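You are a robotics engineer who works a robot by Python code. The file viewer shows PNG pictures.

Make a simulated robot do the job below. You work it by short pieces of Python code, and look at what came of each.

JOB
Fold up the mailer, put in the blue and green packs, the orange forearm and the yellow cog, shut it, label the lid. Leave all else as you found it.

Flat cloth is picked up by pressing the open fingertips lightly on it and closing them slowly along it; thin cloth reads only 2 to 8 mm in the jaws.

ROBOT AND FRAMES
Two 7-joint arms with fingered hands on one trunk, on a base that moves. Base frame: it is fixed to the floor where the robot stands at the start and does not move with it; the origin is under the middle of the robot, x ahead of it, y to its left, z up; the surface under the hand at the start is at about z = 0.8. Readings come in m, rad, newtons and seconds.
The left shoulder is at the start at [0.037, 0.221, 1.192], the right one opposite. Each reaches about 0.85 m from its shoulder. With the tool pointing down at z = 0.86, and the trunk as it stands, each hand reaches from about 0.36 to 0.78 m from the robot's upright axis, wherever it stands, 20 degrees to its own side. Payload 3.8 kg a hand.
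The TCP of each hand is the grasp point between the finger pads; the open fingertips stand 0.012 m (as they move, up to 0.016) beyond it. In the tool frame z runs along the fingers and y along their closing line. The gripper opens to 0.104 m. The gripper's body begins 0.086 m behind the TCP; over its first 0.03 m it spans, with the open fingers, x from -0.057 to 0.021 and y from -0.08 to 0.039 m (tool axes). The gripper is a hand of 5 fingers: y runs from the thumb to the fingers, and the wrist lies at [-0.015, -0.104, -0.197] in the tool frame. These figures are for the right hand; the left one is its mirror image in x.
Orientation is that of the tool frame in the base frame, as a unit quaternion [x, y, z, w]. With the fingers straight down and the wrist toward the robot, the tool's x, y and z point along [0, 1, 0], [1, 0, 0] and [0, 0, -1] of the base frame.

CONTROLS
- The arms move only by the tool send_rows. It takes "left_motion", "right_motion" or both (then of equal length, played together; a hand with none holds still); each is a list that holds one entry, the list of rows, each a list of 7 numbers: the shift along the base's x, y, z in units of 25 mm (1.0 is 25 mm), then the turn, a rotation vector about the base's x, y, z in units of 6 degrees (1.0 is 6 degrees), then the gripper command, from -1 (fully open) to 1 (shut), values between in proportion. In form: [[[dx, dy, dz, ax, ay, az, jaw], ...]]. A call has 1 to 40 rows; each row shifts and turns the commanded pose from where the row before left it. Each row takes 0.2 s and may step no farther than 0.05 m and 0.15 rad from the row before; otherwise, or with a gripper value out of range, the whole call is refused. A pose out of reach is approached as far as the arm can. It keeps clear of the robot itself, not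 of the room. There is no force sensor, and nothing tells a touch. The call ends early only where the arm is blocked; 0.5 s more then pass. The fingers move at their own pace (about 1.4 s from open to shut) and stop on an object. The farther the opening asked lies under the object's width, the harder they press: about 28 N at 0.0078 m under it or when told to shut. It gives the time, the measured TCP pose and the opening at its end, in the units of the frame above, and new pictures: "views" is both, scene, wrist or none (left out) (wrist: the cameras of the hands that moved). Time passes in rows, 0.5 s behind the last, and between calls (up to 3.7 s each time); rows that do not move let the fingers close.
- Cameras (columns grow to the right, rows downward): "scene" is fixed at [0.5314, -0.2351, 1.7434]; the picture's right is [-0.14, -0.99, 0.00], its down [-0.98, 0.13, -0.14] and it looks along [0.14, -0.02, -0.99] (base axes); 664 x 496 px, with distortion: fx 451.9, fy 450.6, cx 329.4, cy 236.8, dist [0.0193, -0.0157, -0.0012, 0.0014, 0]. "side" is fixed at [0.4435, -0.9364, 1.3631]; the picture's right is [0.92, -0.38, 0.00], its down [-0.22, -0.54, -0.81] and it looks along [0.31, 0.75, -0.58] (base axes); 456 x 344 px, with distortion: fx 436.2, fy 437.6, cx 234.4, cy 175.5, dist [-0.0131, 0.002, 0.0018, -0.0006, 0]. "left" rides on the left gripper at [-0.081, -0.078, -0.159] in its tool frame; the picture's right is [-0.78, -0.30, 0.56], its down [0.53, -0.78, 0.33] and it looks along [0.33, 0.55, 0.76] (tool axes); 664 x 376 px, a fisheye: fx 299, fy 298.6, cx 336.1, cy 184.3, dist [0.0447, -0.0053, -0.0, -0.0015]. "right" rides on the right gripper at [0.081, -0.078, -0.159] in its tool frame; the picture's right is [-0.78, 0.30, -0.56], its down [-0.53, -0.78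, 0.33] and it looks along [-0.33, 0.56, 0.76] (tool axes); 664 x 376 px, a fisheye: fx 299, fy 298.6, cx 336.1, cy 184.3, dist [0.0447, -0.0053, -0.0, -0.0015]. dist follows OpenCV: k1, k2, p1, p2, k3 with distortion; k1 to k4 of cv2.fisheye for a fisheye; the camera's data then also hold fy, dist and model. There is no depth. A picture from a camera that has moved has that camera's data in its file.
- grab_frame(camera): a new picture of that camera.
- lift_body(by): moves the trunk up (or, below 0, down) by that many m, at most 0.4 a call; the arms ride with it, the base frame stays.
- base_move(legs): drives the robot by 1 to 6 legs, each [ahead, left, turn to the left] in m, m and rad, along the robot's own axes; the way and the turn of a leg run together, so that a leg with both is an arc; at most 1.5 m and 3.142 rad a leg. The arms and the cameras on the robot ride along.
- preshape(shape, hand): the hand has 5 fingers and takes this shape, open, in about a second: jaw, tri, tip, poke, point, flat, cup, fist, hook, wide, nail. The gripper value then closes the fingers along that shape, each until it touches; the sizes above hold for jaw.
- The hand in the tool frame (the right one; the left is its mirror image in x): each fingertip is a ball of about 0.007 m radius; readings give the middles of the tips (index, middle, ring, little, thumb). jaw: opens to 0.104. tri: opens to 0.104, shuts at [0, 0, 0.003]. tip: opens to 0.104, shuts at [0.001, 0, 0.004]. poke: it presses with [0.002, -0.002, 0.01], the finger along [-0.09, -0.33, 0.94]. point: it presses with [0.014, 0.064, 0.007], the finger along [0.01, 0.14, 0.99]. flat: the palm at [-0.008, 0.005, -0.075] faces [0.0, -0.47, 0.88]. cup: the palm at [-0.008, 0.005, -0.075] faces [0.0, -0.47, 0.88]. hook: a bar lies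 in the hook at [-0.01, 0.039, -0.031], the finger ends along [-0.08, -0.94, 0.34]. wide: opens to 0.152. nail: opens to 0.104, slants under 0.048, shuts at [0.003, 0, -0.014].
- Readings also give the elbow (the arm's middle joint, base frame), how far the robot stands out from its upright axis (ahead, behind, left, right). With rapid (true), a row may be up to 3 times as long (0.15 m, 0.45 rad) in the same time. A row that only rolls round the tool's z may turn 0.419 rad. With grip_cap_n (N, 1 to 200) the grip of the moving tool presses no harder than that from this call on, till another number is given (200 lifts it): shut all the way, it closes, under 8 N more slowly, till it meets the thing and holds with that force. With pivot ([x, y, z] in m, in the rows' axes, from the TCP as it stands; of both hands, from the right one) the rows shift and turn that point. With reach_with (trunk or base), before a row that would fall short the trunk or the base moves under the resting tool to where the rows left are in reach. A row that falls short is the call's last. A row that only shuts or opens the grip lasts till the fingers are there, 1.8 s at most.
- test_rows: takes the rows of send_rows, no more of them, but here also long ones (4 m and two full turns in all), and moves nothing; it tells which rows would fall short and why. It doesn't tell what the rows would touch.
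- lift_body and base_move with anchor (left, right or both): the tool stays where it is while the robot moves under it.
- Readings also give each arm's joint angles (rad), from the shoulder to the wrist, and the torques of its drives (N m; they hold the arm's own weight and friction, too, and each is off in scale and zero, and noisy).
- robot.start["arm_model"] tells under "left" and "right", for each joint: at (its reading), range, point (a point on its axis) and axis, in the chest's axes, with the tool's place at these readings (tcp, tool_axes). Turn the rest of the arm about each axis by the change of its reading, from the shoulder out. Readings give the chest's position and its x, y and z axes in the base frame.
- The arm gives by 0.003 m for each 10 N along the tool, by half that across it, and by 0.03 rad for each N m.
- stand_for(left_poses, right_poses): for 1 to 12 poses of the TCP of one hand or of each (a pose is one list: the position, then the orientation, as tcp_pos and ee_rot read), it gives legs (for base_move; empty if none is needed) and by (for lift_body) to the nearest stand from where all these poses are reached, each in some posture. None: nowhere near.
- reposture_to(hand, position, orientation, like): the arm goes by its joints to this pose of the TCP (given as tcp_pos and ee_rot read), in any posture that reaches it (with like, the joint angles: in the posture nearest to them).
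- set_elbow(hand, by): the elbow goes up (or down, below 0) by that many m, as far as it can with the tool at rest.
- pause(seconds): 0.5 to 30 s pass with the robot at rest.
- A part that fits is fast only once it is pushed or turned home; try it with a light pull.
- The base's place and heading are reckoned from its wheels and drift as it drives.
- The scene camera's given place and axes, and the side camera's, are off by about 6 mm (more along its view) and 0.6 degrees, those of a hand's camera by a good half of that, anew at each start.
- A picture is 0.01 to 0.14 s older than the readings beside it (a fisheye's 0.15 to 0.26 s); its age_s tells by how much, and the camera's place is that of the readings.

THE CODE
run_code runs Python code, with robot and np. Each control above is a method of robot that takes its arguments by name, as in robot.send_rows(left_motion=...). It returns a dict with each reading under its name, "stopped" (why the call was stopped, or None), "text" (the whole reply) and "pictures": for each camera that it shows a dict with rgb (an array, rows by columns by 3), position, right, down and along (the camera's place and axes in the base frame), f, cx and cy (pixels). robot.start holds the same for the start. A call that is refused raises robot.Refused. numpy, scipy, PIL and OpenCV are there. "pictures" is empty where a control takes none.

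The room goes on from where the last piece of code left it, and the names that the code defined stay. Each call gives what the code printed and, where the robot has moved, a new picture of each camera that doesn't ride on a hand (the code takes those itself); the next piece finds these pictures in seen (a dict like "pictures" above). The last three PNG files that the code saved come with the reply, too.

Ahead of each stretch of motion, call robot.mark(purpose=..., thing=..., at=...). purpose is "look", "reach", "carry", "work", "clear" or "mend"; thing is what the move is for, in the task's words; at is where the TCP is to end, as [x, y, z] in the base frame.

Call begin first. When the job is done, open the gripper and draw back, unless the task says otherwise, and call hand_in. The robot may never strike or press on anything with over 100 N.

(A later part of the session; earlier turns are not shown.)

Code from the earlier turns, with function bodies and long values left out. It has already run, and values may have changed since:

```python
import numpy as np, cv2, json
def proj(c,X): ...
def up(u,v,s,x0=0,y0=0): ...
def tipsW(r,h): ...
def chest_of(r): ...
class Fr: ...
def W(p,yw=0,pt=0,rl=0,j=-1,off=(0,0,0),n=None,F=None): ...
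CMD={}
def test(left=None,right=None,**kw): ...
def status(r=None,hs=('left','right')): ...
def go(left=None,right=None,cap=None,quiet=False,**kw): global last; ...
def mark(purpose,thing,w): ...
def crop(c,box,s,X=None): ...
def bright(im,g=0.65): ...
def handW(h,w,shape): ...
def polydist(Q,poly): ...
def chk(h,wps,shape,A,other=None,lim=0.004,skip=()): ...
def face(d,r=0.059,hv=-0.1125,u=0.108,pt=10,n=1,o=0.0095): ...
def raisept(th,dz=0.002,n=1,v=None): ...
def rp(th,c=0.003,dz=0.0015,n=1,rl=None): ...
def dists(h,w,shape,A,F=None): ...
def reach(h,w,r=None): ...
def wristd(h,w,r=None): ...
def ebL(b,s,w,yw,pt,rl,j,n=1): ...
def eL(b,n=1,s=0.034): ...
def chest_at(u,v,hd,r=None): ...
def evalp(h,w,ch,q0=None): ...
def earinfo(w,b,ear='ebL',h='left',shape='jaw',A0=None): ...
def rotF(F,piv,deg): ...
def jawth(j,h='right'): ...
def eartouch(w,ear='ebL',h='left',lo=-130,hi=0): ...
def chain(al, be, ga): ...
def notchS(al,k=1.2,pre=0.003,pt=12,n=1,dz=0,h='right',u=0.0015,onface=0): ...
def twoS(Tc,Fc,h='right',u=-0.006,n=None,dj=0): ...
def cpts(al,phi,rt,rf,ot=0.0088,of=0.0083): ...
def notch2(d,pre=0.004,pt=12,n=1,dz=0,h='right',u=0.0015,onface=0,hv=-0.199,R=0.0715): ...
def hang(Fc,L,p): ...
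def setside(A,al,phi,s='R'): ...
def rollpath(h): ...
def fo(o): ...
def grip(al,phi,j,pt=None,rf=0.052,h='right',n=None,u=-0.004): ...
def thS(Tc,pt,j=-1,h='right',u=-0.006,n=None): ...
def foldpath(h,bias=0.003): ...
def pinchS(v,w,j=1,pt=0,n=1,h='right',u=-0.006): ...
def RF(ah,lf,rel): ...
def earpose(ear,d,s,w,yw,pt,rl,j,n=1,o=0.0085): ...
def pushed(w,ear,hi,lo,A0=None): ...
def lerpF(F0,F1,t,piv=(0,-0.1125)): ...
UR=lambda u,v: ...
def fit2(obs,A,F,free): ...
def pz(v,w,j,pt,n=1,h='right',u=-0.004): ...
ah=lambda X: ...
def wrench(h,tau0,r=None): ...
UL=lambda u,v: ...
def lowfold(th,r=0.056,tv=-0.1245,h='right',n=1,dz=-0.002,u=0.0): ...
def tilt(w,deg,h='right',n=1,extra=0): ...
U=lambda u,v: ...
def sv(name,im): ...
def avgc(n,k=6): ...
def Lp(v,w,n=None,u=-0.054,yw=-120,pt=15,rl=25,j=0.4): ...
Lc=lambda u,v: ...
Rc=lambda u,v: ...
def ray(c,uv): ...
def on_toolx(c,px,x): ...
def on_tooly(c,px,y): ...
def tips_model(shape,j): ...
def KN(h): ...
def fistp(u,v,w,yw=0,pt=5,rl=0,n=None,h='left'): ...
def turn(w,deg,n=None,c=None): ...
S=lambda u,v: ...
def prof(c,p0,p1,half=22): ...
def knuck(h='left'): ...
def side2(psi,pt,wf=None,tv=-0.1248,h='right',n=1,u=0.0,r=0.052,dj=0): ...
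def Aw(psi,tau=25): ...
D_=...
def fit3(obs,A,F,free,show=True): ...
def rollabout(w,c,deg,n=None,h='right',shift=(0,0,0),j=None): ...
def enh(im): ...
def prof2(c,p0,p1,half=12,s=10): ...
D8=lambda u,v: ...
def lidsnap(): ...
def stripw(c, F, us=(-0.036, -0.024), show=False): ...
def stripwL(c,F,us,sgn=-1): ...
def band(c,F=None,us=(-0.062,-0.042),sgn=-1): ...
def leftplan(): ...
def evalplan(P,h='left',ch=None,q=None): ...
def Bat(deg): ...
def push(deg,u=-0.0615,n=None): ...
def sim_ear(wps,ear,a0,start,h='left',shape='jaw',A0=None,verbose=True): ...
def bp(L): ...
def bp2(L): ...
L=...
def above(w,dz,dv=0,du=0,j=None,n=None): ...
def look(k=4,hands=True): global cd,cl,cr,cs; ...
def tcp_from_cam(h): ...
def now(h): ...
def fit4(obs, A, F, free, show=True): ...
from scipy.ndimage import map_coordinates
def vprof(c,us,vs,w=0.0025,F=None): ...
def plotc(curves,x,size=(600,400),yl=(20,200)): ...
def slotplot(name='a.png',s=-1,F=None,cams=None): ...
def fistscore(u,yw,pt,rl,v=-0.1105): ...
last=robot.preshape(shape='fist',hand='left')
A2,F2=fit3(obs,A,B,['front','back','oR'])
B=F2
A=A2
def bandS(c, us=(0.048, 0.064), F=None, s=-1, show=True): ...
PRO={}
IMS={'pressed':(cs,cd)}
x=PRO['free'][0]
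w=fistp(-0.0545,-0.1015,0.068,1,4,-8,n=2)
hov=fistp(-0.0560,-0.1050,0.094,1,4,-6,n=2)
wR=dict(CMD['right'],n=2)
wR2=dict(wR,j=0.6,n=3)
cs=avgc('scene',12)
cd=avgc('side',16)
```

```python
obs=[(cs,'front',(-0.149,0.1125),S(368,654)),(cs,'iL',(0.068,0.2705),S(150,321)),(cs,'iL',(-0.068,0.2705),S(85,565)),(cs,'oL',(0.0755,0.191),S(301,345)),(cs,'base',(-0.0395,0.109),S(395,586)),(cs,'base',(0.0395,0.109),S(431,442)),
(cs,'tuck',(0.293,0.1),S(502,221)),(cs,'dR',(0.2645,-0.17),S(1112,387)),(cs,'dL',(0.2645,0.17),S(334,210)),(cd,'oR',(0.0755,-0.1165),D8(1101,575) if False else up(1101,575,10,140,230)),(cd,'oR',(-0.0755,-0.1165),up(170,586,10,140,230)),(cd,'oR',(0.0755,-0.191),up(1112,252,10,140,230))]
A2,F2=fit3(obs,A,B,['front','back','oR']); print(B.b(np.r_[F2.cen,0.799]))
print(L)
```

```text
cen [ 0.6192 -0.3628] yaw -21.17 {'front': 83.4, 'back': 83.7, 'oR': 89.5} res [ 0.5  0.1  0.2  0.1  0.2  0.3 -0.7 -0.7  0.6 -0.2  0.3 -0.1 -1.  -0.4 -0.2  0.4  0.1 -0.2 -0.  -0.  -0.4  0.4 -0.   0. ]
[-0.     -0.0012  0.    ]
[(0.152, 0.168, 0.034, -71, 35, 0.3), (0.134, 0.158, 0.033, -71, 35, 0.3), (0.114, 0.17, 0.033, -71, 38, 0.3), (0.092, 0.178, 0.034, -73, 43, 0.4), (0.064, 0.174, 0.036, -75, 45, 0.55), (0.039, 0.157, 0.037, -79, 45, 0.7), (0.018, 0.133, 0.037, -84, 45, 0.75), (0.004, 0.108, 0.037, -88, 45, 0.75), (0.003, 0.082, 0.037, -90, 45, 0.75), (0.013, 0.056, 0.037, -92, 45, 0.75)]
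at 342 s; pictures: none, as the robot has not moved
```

```python
B=F2; A=A2; Bcur=B
pc=B.w((-0.005,-0.113,0))
def Bnew(deg,du=0,dv=0):
    yy=np.radians(deg); ux=np.array([np.cos(yy),np.sin(yy)]); vx=np.array([-np.sin(yy),np.cos(yy)])
    return Fr(pc[:2]+(0.113+dv)*vx+(0.005+du)*ux,yy)
ch=chest_of(last); qL=[1.0,0.84,-1.11,1.2,2.3,-1.06,-1.5]
for deg,du,dv in [(-17,0,0),(-14,0,0),(-10,0,0),(-6,0,0),(-10,0,0.02),(-10,-0.02,0.01)]:
    B=Bnew(deg,du,dv); print('---',deg,du,dv,B.cen.round(3))
    P=leftplan(); P['back']=[W((0.16,0.215,0.04),-71,35,j=0.3)]+bp2(L)
    P['fist']=None; del P['fist']
    evalplan(P,'left',ch,qL)
    evalplan({'Rfist':[fistp(-0.054,0.109,0.083,yw,4,0,h='right') for yw in (40,20,0)]},'right',ch)
B=Bcur
```

```text
--- -17 0 0 [ 0.612 -0.36 ]
back 1/0.16j3 0/0.57j3 0/0.67j1 0/0.73j1 0/0.70j5 0/0.71j5 0/0.71j5 0/0.69j5 0/0.68j5 0/0.69j5 0/0.68j5 wr 0.624 q [ 0.6  0.3 -0.5  1.1  2.  -1.3 -1.6]
front 0/0.64j3 0/0.70j3 0/0.69j4 0/0.71j4 0/0.75j4 0/0.80j4 0/0.84j4 wr 0.493 q [ 0.4  0.5 -0.6  1.6  2.  -1.1 -1.5]
nail 0/0.71j5 0/0.68j5 0/0.73j5 wr 0.523 q [ 0.6  0.7 -0.6  1.4  1.9 -1.3 -1.4]
pull 0/0.66j5 0/0.58j5 0/0.36j5 wr 0.504 q [ 1.2  0.4 -1.1  1.6  1.3 -1.6 -0.6]
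raise 0/0.66j4 wr 0.518 q [ 0.5  0.5 -0.5  1.4  2.2 -1.3 -1.6]
fold 0/0.77j5 0/0.85j5 0/0.85j5 0/0.82j5 0/0.79j5 wr 0.512 q [ 0.9  0.6 -1.   1.6  1.5 -1.2 -0.9]
Rfist 0/0.43j3 0/0.46j3 0/0.28j5 wr 0.398 q [ 0.6  0.2 -1.1  2.  -0.2 -1.7  1.2]
--- -14 0 0 [ 0.606 -0.358]
back 0/0.68j3 0/0.75j1 0/0.78j1 0/0.82j1 0/0.81j5 0/0.80j5 0/0.80j5 0/0.78j5 0/0.77j5 0/0.78j5 0/0.76j5 wr 0.601 q [ 0.5  0.4 -0.5  1.2  2.  -1.2 -1.6]
front 0/0.56j3 0/0.61j3 0/0.69j4 0/0.71j4 0/0.76j4 0/0.82j4 0/0.79j3 wr 0.473 q [ 0.3  0.6 -0.6  1.7  2.  -1.  -1.4]
nail 0/0.78j5 0/0.76j5 0/0.82j5 wr 0.501 q [ 0.5  0.7 -0.6  1.6  1.9 -1.2 -1.3]
pull 0/0.74j5 0/0.62j5 0/0.37j5 wr 0.481 q [ 1.2  0.4 -1.2  1.6  1.3 -1.6 -0.5]
raise 0/0.66j4 wr 0.499 q [ 0.5  0.5 -0.5  1.5  2.2 -1.2 -1.6]
fold 0/0.77j4 0/0.89j3 0/0.86j3 0/0.85j3 0/0.84j5 wr 0.492 q [ 0.9  0.7 -1.   1.7  1.5 -1.2 -0.9]
Rfist 0/0.39j3 0/0.41j3 0/0.29j5 wr 0.385 q [ 0.6  0.2 -1.2  2.  -0.2 -1.7  1.1]
--- -10 0 0 [ 0.598 -0.356]
back 0/0.87j4 0/0.87j1 0/0.90j1 0/0.93j1 0/0.85j4 0/0.82j4 0/0.82j4 0/0.83j4 0/0.84j4 0/0.86j4 0/0.82j1 wr 0.571 q [ 0.5  0.4 -0.5  1.4  2.  -1.1 -1.6]
front 0/0.47j3 0/0.51j3 0/0.61j3 0/0.71j3 0/0.78j4 0/0.78j3 0/0.69j3 wr 0.448 q [ 0.3  0.6 -0.6  1.8  2.  -0.9 -1.4]
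nail 0/0.89j5 0/0.83j3 0/0.81j3 wr 0.471 q [ 0.4  0.8 -0.5  1.7  1.9 -1.1 -1.3]
pull 0/0.79j3 0/0.62j3 0/0.38j5 wr 0.453 q [ 1.2  0.5 -1.2  1.7  1.3 -1.6 -0.4]
raise 0/0.66j4 wr 0.474 q [ 0.4  0.6 -0.5  1.6  2.2 -1.1 -1.6]
fold 0/0.78j4 0/0.78j3 0/0.75j3 0/0.75j3 0/0.75j3 wr 0.467 q [ 0.8  0.7 -1.   1.8  1.4 -1.1 -0.7]
Rfist 0/0.35j3 0/0.35j3 0/0.32j5 wr 0.367 q [ 0.5  0.3 -1.2  2.1 -0.1 -1.7  1.1]
--- -6 0 0 [ 0.591 -0.355]
back 0/0.83j4 0/0.97j1 0/0.99j1 0/0.93j4 0/0.82j4 0/0.79j4 0/0.79j4 0/0.81j4 0/0.84j4 0/0.86j4 0/0.87j1 wr 0.54 q [ 0.4  0.5 -0.5  1.5  2.  -1.  -1.5]
front 0/0.39j3 0/0.42j3 0/0.50j3 0/0.60j3 0/0.67j3 0/0.68j3 0/0.61j3 wr 0.425 q [ 0.2  0.6 -0.6  1.9  1.9 -0.8 -1.4]
nail 0/0.75j3 0/0.69j3 0/0.68j3 wr 0.441 q [ 0.3  0.9 -0.5  1.8  1.9 -0.9 -1.2]
pull 0/0.65j3 0/0.52j3 0/0.38j5 wr 0.44 q [ 1.2  0.5 -1.2  1.8  1.3 -1.6 -0.3]
raise 0/0.68j4 wr 0.449 q [ 0.3  0.6 -0.4  1.7  2.2 -1.  -1.5]
fold 0/0.75j3 0/0.67j3 0/0.65j3 0/0.65j3 0/0.66j3 wr 0.442 q [ 0.8  0.8 -1.   1.9  1.3 -1.1 -0.6]
Rfist 0/0.30j3 0/0.29j3 0/0.35j5 wr 0.349 q [ 0.5  0.3 -1.2  2.2 -0.1 -1.7  1. ]
--- -10 0 0.02 [ 0.602 -0.336]
back 0/0.86j4 0/0.89j1 0/0.91j1 0/0.94j4 0/0.84j4 0/0.80j4 0/0.81j4 0/0.81j4 0/0.82j4 0/0.84j4 0/0.84j5 wr 0.575 q [ 0.4  0.4 -0.5  1.4  2.  -1.2 -1.6]
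front 0/0.48j3 0/0.52j3 0/0.62j3 0/0.70j4 0/0.75j4 0/0.78j3 0/0.69j3 wr 0.449 q [ 0.2  0.6 -0.5  1.8  2.  -0.9 -1.4]
nail 0/0.86j5 0/0.84j5 0/0.82j3 wr 0.475 q [ 0.4  0.8 -0.5  1.7  2.  -1.1 -1.3]
pull 0/0.81j3 0/0.62j3 0/0.37j5 wr 0.454 q [ 1.2  0.5 -1.1  1.7  1.3 -1.6 -0.4]
raise 0/0.64j4 wr 0.474 q [ 0.3  0.6 -0.4  1.6  2.2 -1.1 -1.6]
fold 0/0.76j4 0/0.77j3 0/0.74j3 0/0.73j3 0/0.73j3 wr 0.468 q [ 0.8  0.8 -0.9  1.8  1.4 -1.1 -0.8]
Rfist 0/0.38j3 0/0.39j3 0/0.31j5 wr 0.38 q [ 0.5  0.2 -1.2  2.  -0.2 -1.7  1.1]
--- -10 -0.02 0.01 [ 0.58  -0.343]
back 0/0.83j4 0/0.94j1 0/0.96j1 0/0.91j4 0/0.81j4 0/0.77j4 0/0.78j4 0/0.80j4 0/0.81j4 0/0.84j4 0/0.86j4 wr 0.555 q [ 0.4  0.5 -0.5  1.5  2.  -1.1 -1.6]
front 0/0.42j3 0/0.46j3 0/0.55j3 0/0.65j3 0/0.71j3 0/0.70j3 0/0.62j3 wr 0.432 q [ 0.2  0.6 -0.5  1.9  2.  -0.9 -1.4]
nail 0/0.82j3 0/0.75j3 0/0.73j3 wr 0.456 q [ 0.4  0.9 -0.5  1.8  2.  -1.1 -1.3]
pull 0/0.72j3 0/0.54j3 0/0.38j5 wr 0.434 q [ 1.2  0.5 -1.2  1.8  1.3 -1.6 -0.3]
raise 0/0.64j4 wr 0.457 q [ 0.3  0.6 -0.4  1.7  2.2 -1.1 -1.6]
fold 0/0.77j4 0/0.69j3 0/0.66j3 0/0.66j3 0/0.66j3 wr 0.45 q [ 0.8  0.8 -1.   1.9  1.4 -1.1 -0.7]
Rfist 0/0.30j3 0/0.32j3 0/0.29j5 wr 0.361 q [ 0.5  0.2 -1.2  2.1 -0.2 -1.7  1.1]
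at 342 s; pictures: none, as the robot has not moved
```

```python
CMD['left']['p']=CMD['left']['p']+B.R@np.array([-0.0014,-0.003,-0.0007])
ws=[fistp(-0.068,-0.100,0.122,-4,4,-3,n=2),fistp(-0.060,-0.035,0.135,-28,3,0,n=3),W((-0.02,0.075,0.112),-66,6,j=-1,n=5)]
chk('left',ws,'fist',A,other=(dict(CMD['right']),'jaw'),lim=0.004)
mark('clear','mailer: left hand back from the right wall',ws[-1])
go(left=ws)
last=robot.preshape(shape='jaw',hand='left'); CMD['left']['j']=-1
cl=avgc('left',8); cr=avgc('right',8); cd=avgc('side',12); cs=avgc('scene',8); PRO['f4']=bandS(cd); PRO['f42']=bandS(cd,(-0.038,-0.026))
sv('a.png',np.hstack([plotc([(PRO['f4'][1][:,0],(255,0,0)),(PRO['f3'][1][:,0],(0,0,255))],x,yl=(40,220)),plotc([(PRO['f42'][1][:,0],(255,0,0)),(PRO['f32'][1][:,0],(0,0,255))],x,yl=(40,220))]))
c0=proj(cl,B.w(np.array([[0,-0.108,0.03]])))[0].astype(int)
sv('b.png',bright(crop(cl,(c0[0]-75,max(0,c0[1]-55),c0[0]+75,max(0,c0[1]-55)+105),8),0.6)); sv('c.png',bright(crop(cr,(205,125,375,240),7),0.7))
```

```text
0 ['OTHER palm/palm 9']
1 ['OTHER palm/palm 16']
2 ['OTHER palm/palm 20']
t 344.4 10 rows
left fist tcp [-0.0182  0.0769  0.1109] ypr [-66.2   6.4  -0.3] err mm [ 1.8  1.9 -1.1] deg [-0.5  0.1 -0.2] w 0.0962
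   idx [-0.0282  0.0866  0.1676] mid [-0.0153  0.0927  0.1677] thumb [-0.0303  0.0547  0.1329] | tool idx [-0.0055, -0.0065, -0.0578] th [-0.0201, 0.0178, -0.02]
   q [1.386, 0.813, -1.532, 1.841, 1.59, -0.738, -0.356] tau [14.11, 1.82, 8.18, 0.28, 0.03, 0.72, 0.17] elbow [-0.28  0.44  0.34]
at 345 s; pictures: scene, side, a.png, b.png, c.png
```

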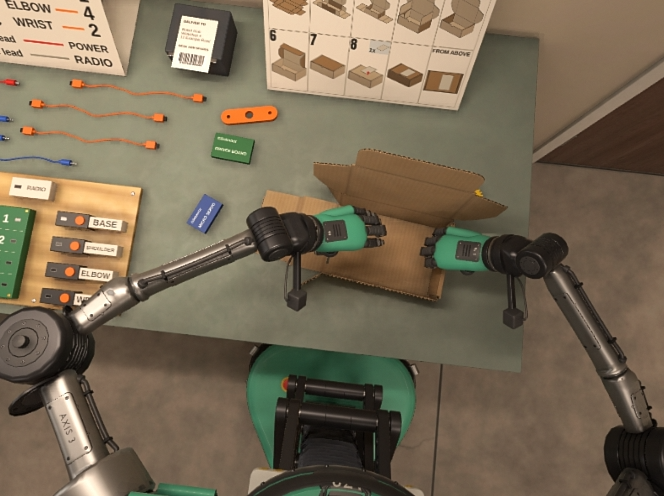

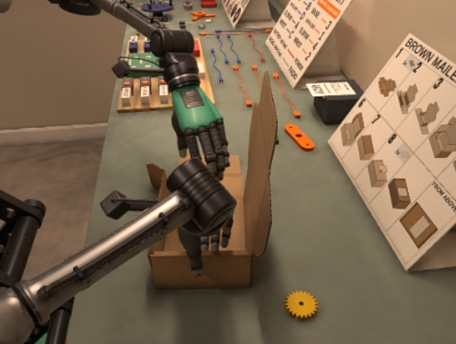

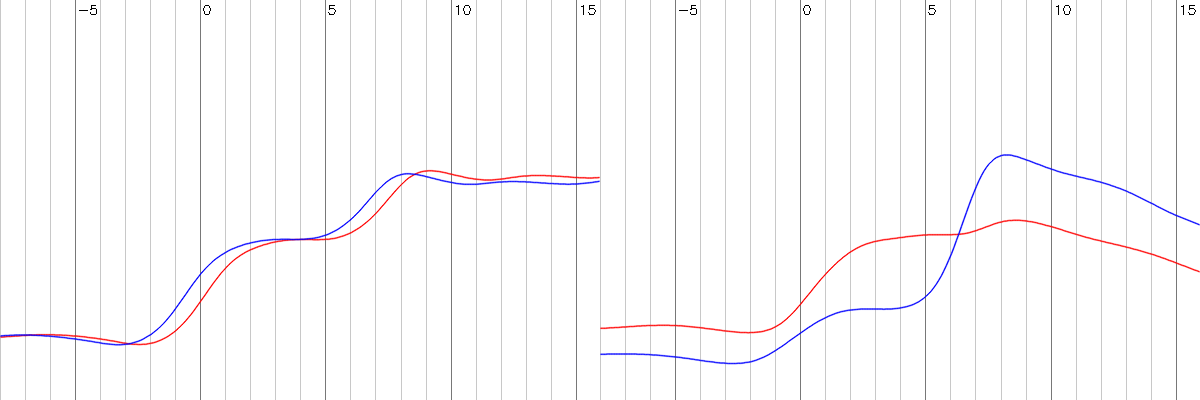

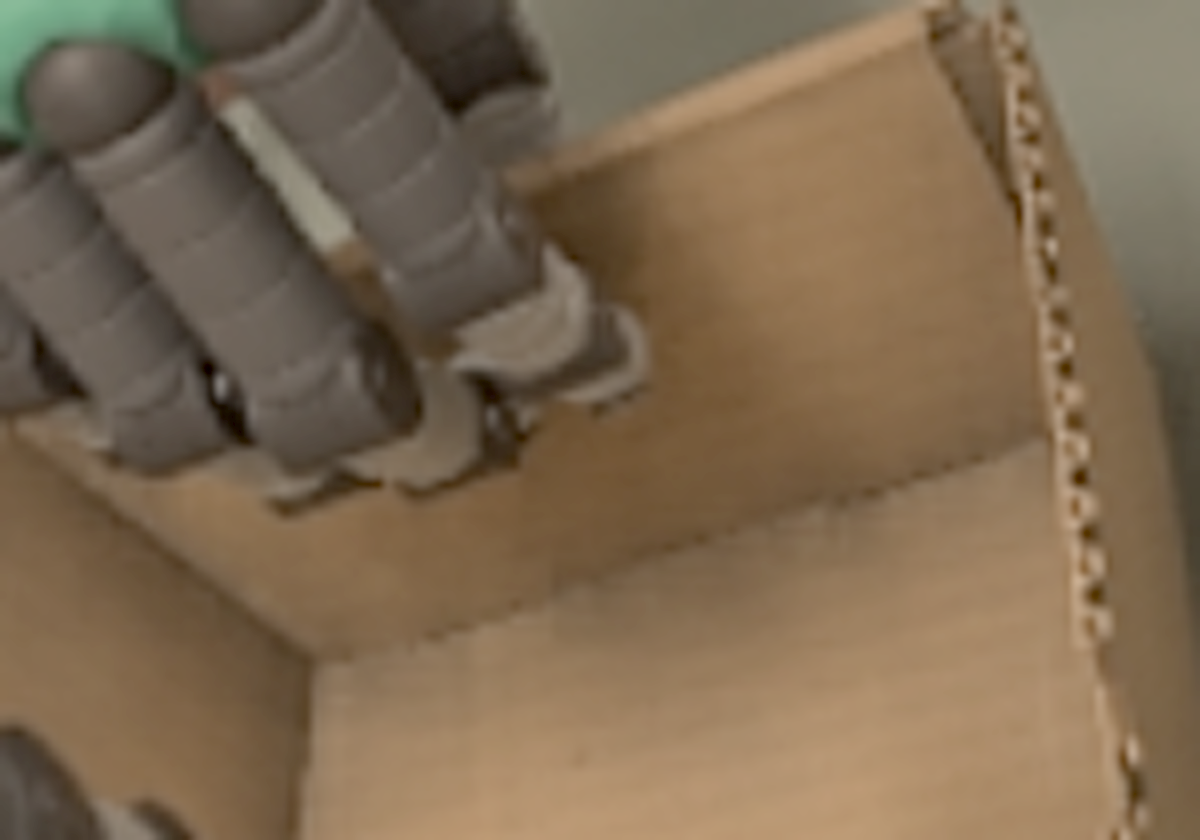

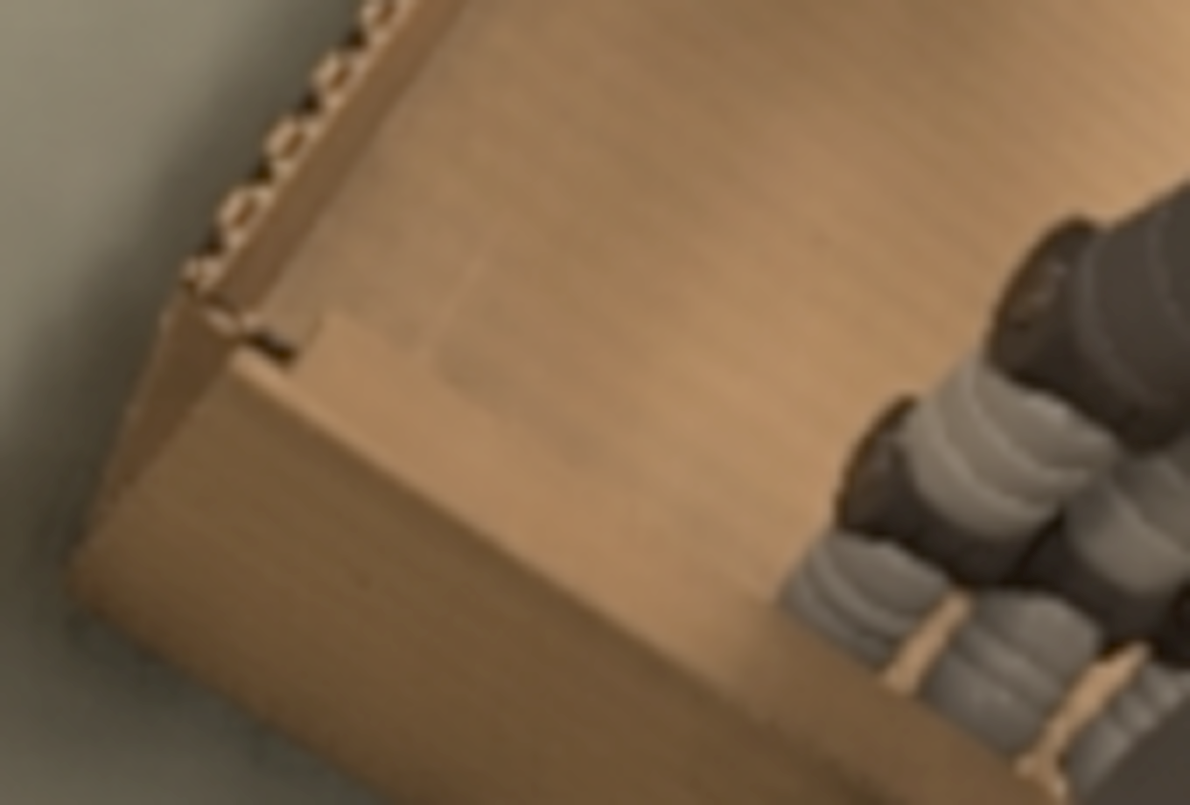

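```python
print(band(cr))
CMD['left']['p']=CMD['left']['p']+B.R@np.array([0.0015,0.0019,-0.0008])
Bold=B; r0=dict(CMD['right'],j=1,n=4)
B=Bnew(-14.4,0,0.004)
r1=pz(-0.1128,0.0618,1,-2,n=5); r2=pz(-0.1128,0.0570,1,-2,n=2)
pre=W((0.16,0.215,0.045),-71,35,j=0.3)
Lw=[W((0.02,0.18,0.115),-68,15,j=-0.3,n=4),W((0.075,0.25,0.085),-70,28,j=0.3,n=4),W((0.14,0.25,0.062),-71,35,j=0.3,n=3)]
chk('left',Lw,'jaw',A,lim=0.012)
test(Lw,[r0,r1,r2]);
for nm_,pp in dict(blue=(0.73,0.02),green=(0.885,-0.072),arm=(0.952,-0.115),cog=(0.705,-0.558)).items(): print(nm_,B.b(np.r_[pp,0.8]).round(3))
```

```text
{'v0': np.float64(-0.1169), 'v1': np.float64(-0.1078), 'width': np.float64(8.21), 'el': np.float64(64.5), 'tau': np.float64(-6.5)}
2 ['dL:litT 11']
3 ['dL:litT 8']
4 ['dL:ringM 5']
11 rows: every row is in reach
left fingertips at the last pose, as now bent (base frame): [[0.802, -0.196, 0.893], [0.819, -0.195, 0.892], [0.835, -0.193, 0.895], [0.849, -0.177, 0.907], [0.8, -0.1, 0.827]]
right fingertips at the last pose, as now bent (base frame): [[0.572, -0.443, 0.853], [0.589, -0.448, 0.854], [0.605, -0.451, 0.857], [0.62, -0.453, 0.87], [0.57, -0.479, 0.856]]
blue [0.025 0.393 0.001]
green [0.198 0.342 0.001]
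arm [0.274 0.317 0.001]
cog [ 0.145 -0.173  0.001]
at 345 s; pictures: scene, side
```

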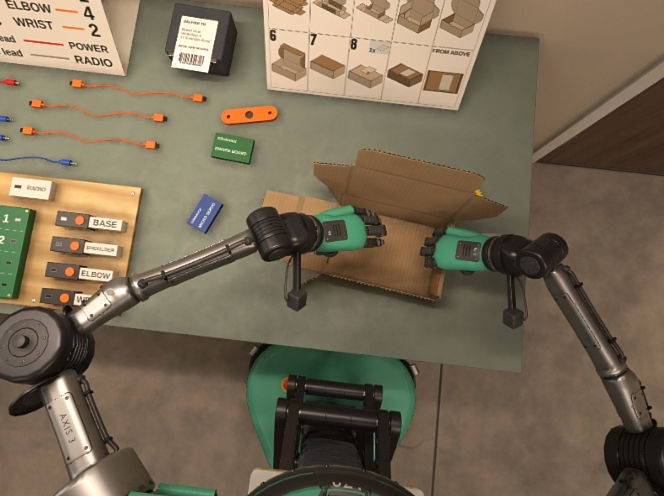

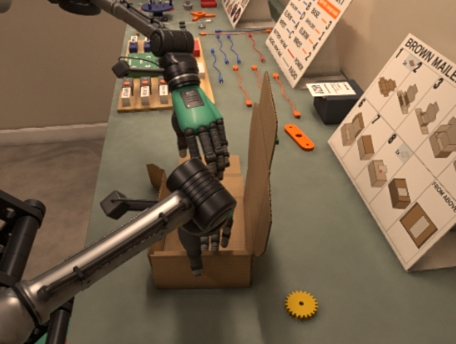

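```python
Lw=[W((0.0,0.19,0.115),-70,15,j=-0.3,n=4),W((0.06,0.268,0.088),-72,28,j=0.3,n=4),W((0.14,0.255,0.062),-71,35,j=0.3,n=3)]
chk('left',Lw,'jaw',A,lim=0.015)
mark('reach','mailer: back left ear (right hand turns the box square and holds it)',Lw[-1])
go(Lw,[r0,r1,r2],cap=12)
look(5)
```

```text
t 348.1 11 rows
left jaw tcp [0.1387 0.2533 0.064 ] ypr [-71.4  35.3  -0. ] err mm [-1.3 -1.7  2. ] deg [-0.3 -0.1 -0.4] w 0.0471
   idx [0.1404 0.231  0.0754] mid [0.1566 0.2344 0.0756] thumb [0.1287 0.281  0.0394] | tool idx [-0.0055, 0.0243, 0.0032] th [-0.0006, -0.0382, 0.0031]
   q [1.005, 0.709, -1.033, 0.857, 2.501, -1.127, -1.717] tau [15.26, 5.94, 5.61, 1.33, 0.8, -0.35, 0.08] elbow [-0.22  0.44  0.26]
right jaw tcp [-0.0036 -0.1127  0.0626] ypr [90.1 -1.9  0.1] err mm [0.4 0.  1.6] deg [0.1 0.1 0.1] w 0.0088
   idx [-0.0091 -0.1016  0.0593] mid [ 0.0068 -0.1038  0.0588] thumb [-0.0046 -0.1229  0.0619] | tool idx [0.0055, 0.0112, 0.0029] th [0.001, -0.0102, 0.001]
   q [0.834, 0.88, -0.873, 1.7, 1.597, -1.279, -1.007] tau [8.84, 5.72, 4.11, 1.5, 0.1, 0.11, -0.06] elbow [-0.27 -0.39  0.26]
at 348 s; pictures: scene, side, a.png, b.png, c.png
```

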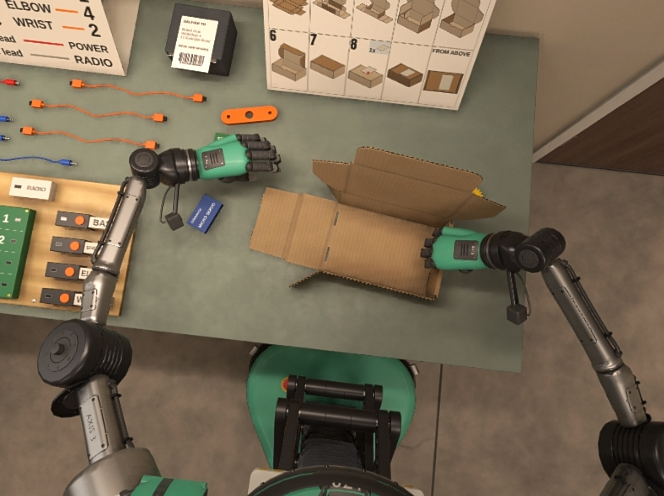

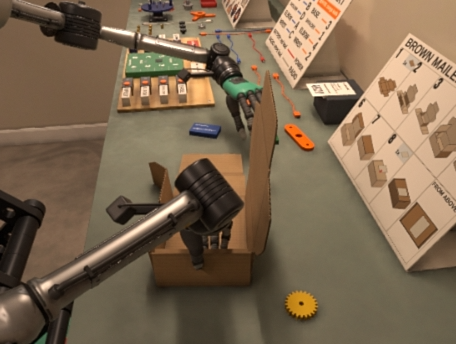

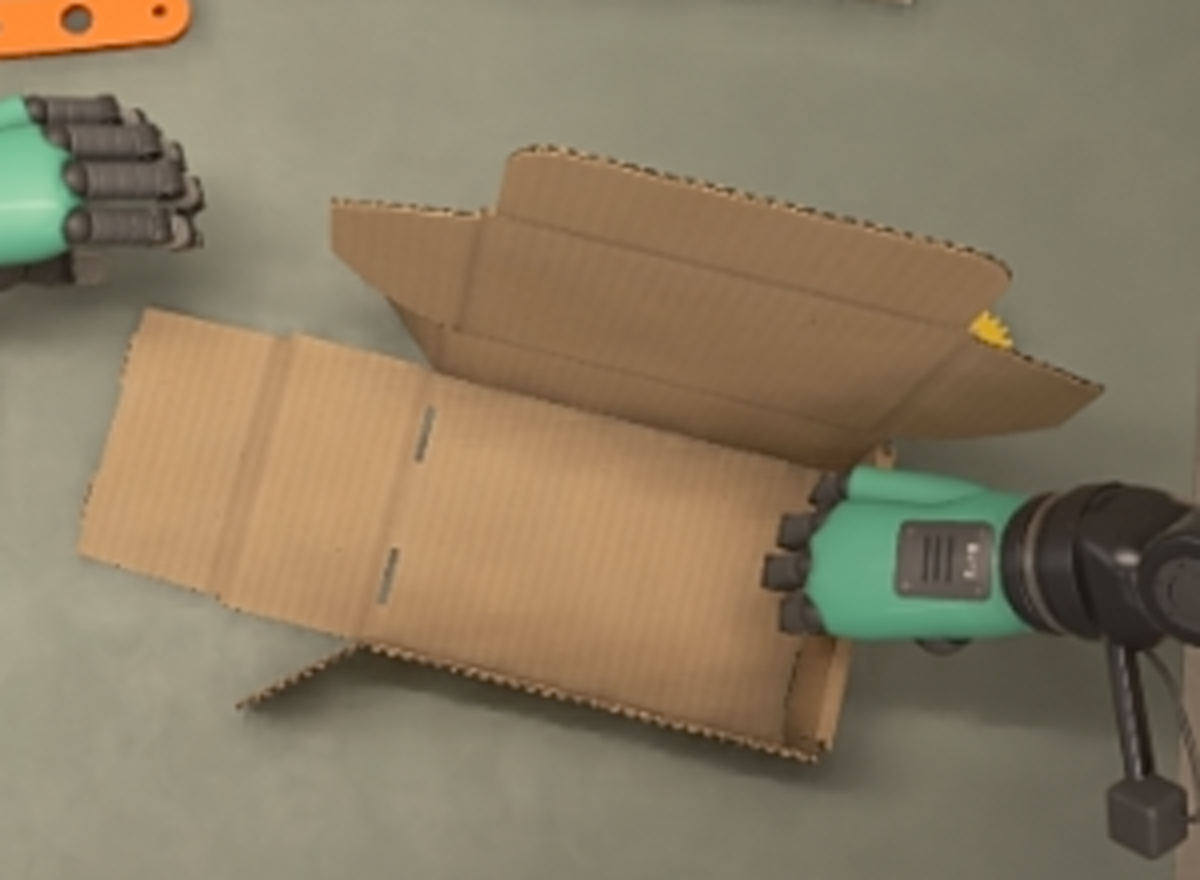

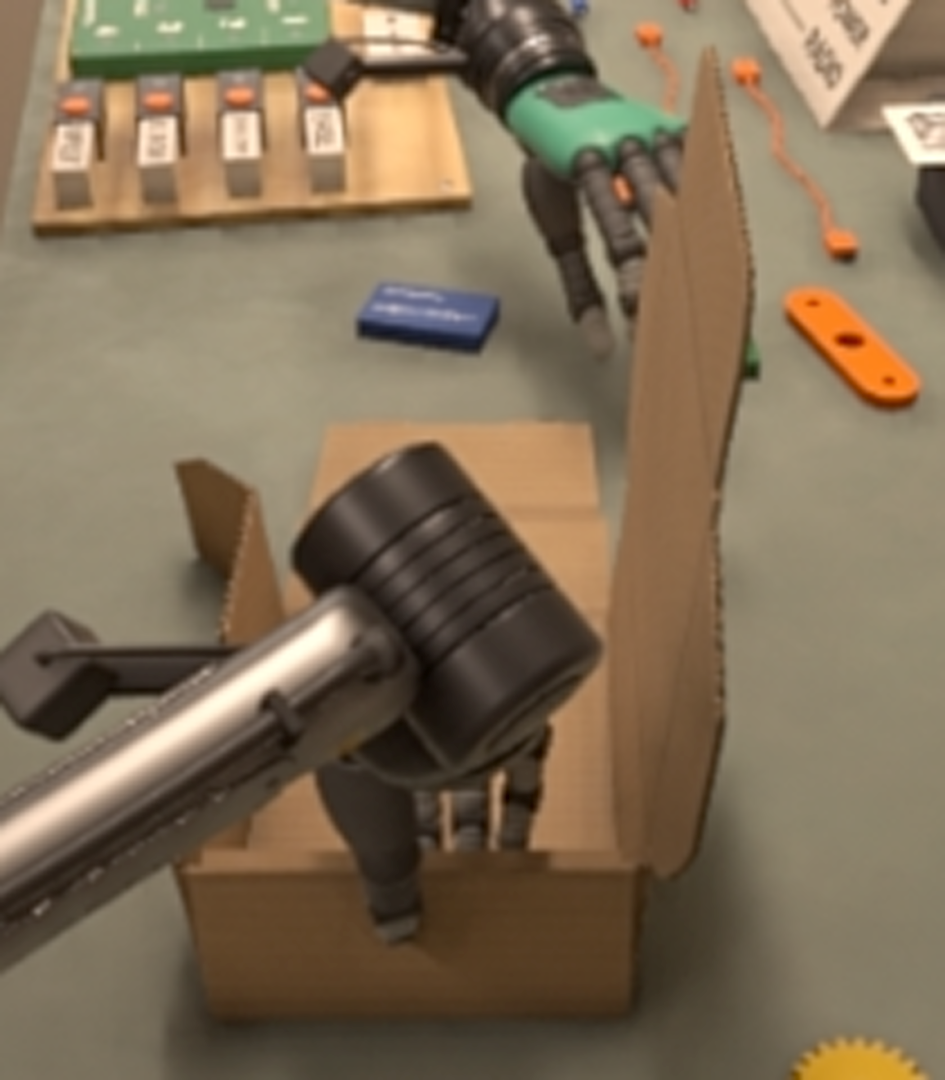

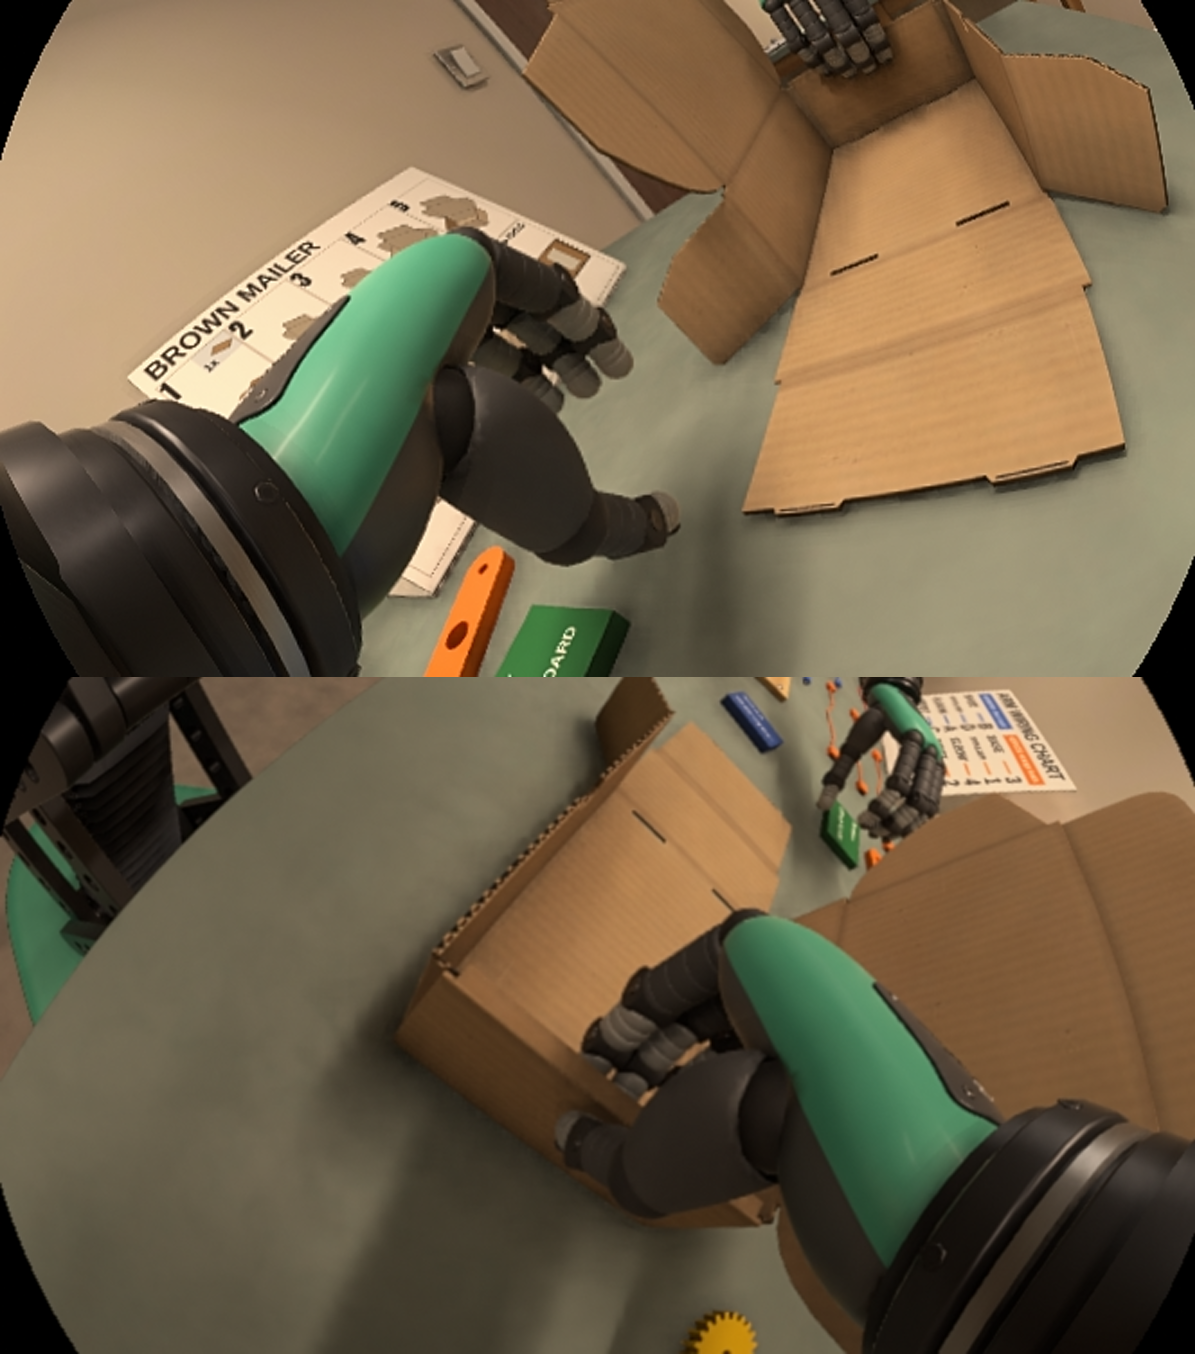

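```python
Bt=B
obs=[(cs,'front',(-0.149,0.1125),S(360,647)),(cs,'front',(-0.149,-0.1125),S(816,760)),(cs,'iL',(0.068,0.2705),S(147,309)),(cs,'iL',(-0.068,0.2705),S(79,552)),(cs,'oL',(0.0755,0.191),S(295,333)),(cs,'base',(-0.0395,0.109),S(388,576)),(cs,'base',(0.0395,0.109),S(425,435)),
(cs,'tuck',(0.293,0.1),S(496,215)),(cs,'dR',(0.2645,-0.17),S(1104,388)),(cs,'dL',(0.2645,0.17),S(331,201)),(cd,'oR',(0.0755,-0.1165),D_(632,1012)),(cd,'oR',(-0.0755,-0.1165),D_(210,1016)),(cs,'efL',(-0.131,0.182),S(238,708)),
(cl,'ebL',(0.131,0.182),Lc(658,301)),(cl,'ebL',(0.0775,0.18),Lc(721,364)),(cl,'efL',(-0.131,0.182),Lc(1148,89)),(cl,'base',(-0.0395,0.109),Lc(983,214)),(cl,'base',(0.0395,0.109),Lc(854,265))]
A2,F2=fit3(obs,A,Bold,['front','back','efL','ebL']); A=A2; B=F2
print(B.b(tipsW(last,'right')),B.b(tipsW(last,'left'))[4]); print(Bt.b(np.r_[B.cen,0.799]))
piv=B.w((-0.004,-0.1135,0)); dlt=np.degrees(Bt.yaw-B.yaw); print(dlt)
def thw(p,yw,pt,j=0.3,n=None): return W(p,yw,pt,j=j,off=jawth(j),n=n)
t0=thw((0.055,0.240,0.022),-66,33,n=3); t1=thw((0.052,0.238,0.0075),-66,33,n=1)
Lw=[t0,t1,dict(t1,n=1)]+[turn(t1,dlt*k/3+0.2,n=1,c=piv) for k in (1,2,3)]
chk('left',Lw,'jaw',A,lim=0.006); test(Lw); print(B.b(Lw[-1]['p']))
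```

```text
cen [ 0.6222 -0.3595] yaw -21.99 {'front': 83.1, 'back': 84.0, 'efL': -40.8, 'ebL': -43.2} res [ 0.2 -0.3  0.6  0.7  0.2  0.3  0.   0.5 -0.   0.   0.5  0.4  0.5 -0.1 -0.9 -0.4  0.   0.9 -0.3 -0.  -0.6  1.   0.2  0.6 -0.5 -0.2 -0.8  1.1 -0.2  0.6  0.1
 -0.3  0.  -0.5 -0.4  0. ]
[[-0.0111 -0.1024  0.0593]
 [ 0.005  -0.1026  0.0588]
 [ 0.0213 -0.1024  0.0635]
 [ 0.0363 -0.0992  0.0759]
 [-0.0037 -0.123   0.0619]] [0.075  0.295  0.0394]
[ 0.0154 -0.0015  0.    ]
7.5942793885013895
3 ['iL:thT -3', 'table:thT -0']
4 ['iL:thT -3', 'table:thT -0']
5 ['iL:thT -3', 'table:thT -0']
6 ['iL:thT -3', 'table:thT -0']
7 ['iL:thT -3', 'table:thT -0']
8 rows: every row is in reach
left fingertips at the last pose, as now bent (base frame): [[0.717, -0.179, 0.835], [0.734, -0.177, 0.835], [0.749, -0.173, 0.838], [0.764, -0.165, 0.85], [0.715, -0.132, 0.805]]
[0.0145 0.2252 0.0242]
at 348 s; pictures: scene, side
```

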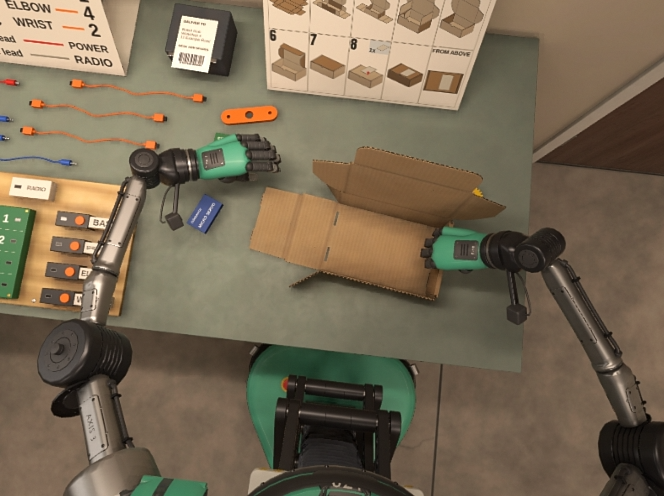

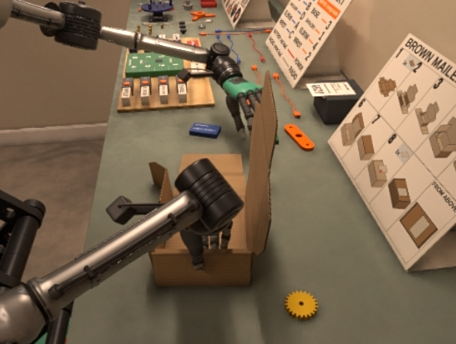

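```python
t1=thw((0.052,0.238,0.0058),-66,33,n=1)
Lw=[t0,t1,dict(t1,n=1)]+[turn(t1,dlt*k/3+0.3,n=1,c=piv) for k in (1,2,3)]
Lw+=[dict(Lw[-1],n=1),above(Lw[-1],0.02,n=1)]
B=Bt
Lw+=[W((0.115,0.232,0.050),-71,35,j=0.3,n=2),W((0.158,0.218,0.045),-71,35,j=0.3,n=2)]
Rw=[pz(-0.1128,0.0605,1,-2,n=2),pz(-0.1128,0.0605,1,-2,n=6),pz(-0.1128,0.0545,1,-2,n=2)]
mark('work','mailer: turn it square by its flat left panel',Lw[5])
go(Lw,Rw,cap=12)
look(5)
```

```text
t 352.2 14 rows
left jaw tcp [0.1567 0.2177 0.0473] ypr [-71.3  34.9  -0. ] err mm [-1.3 -0.3  2.3] deg [ 0.   0.1 -0.3] w 0.0372
   idx [0.1585 0.1953 0.0586] mid [0.1745 0.2002 0.0589] thumb [0.1502 0.2362 0.0297] | tool idx [-0.0055, 0.0243, 0.0032] th [-0.0002, -0.0262, 0.0032]
   q [1.007, 0.553, -0.955, 0.717, 2.382, -1.127, -1.723] tau [16.84, 4.04, 5.0, 2.11, 0.85, -0.42, 0.05] elbow [-0.21  0.4   0.25]
right jaw tcp [-0.0053 -0.1126  0.0608] ypr [90.  -1.8 -0. ] err mm [-1.3  0.1  2.3] deg [ 0.2 -0.   0. ] w 0.0097
   idx [-0.0115 -0.1029  0.0576] mid [ 0.0054 -0.104   0.0572] thumb [-0.0052 -0.1219  0.0588] | tool idx [0.0062, 0.0098, 0.0029] th [-0.0001, -0.0093, 0.0023]
   q [0.833, 0.88, -0.873, 1.698, 1.595, -1.278, -1.007] tau [7.71, 4.96, 3.0, 1.23, -0.09, 0.19, -0.09] elbow [-0.27 -0.38  0.26]
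at 352 s; pictures: scene, side, a.png, b.png, c.png
```

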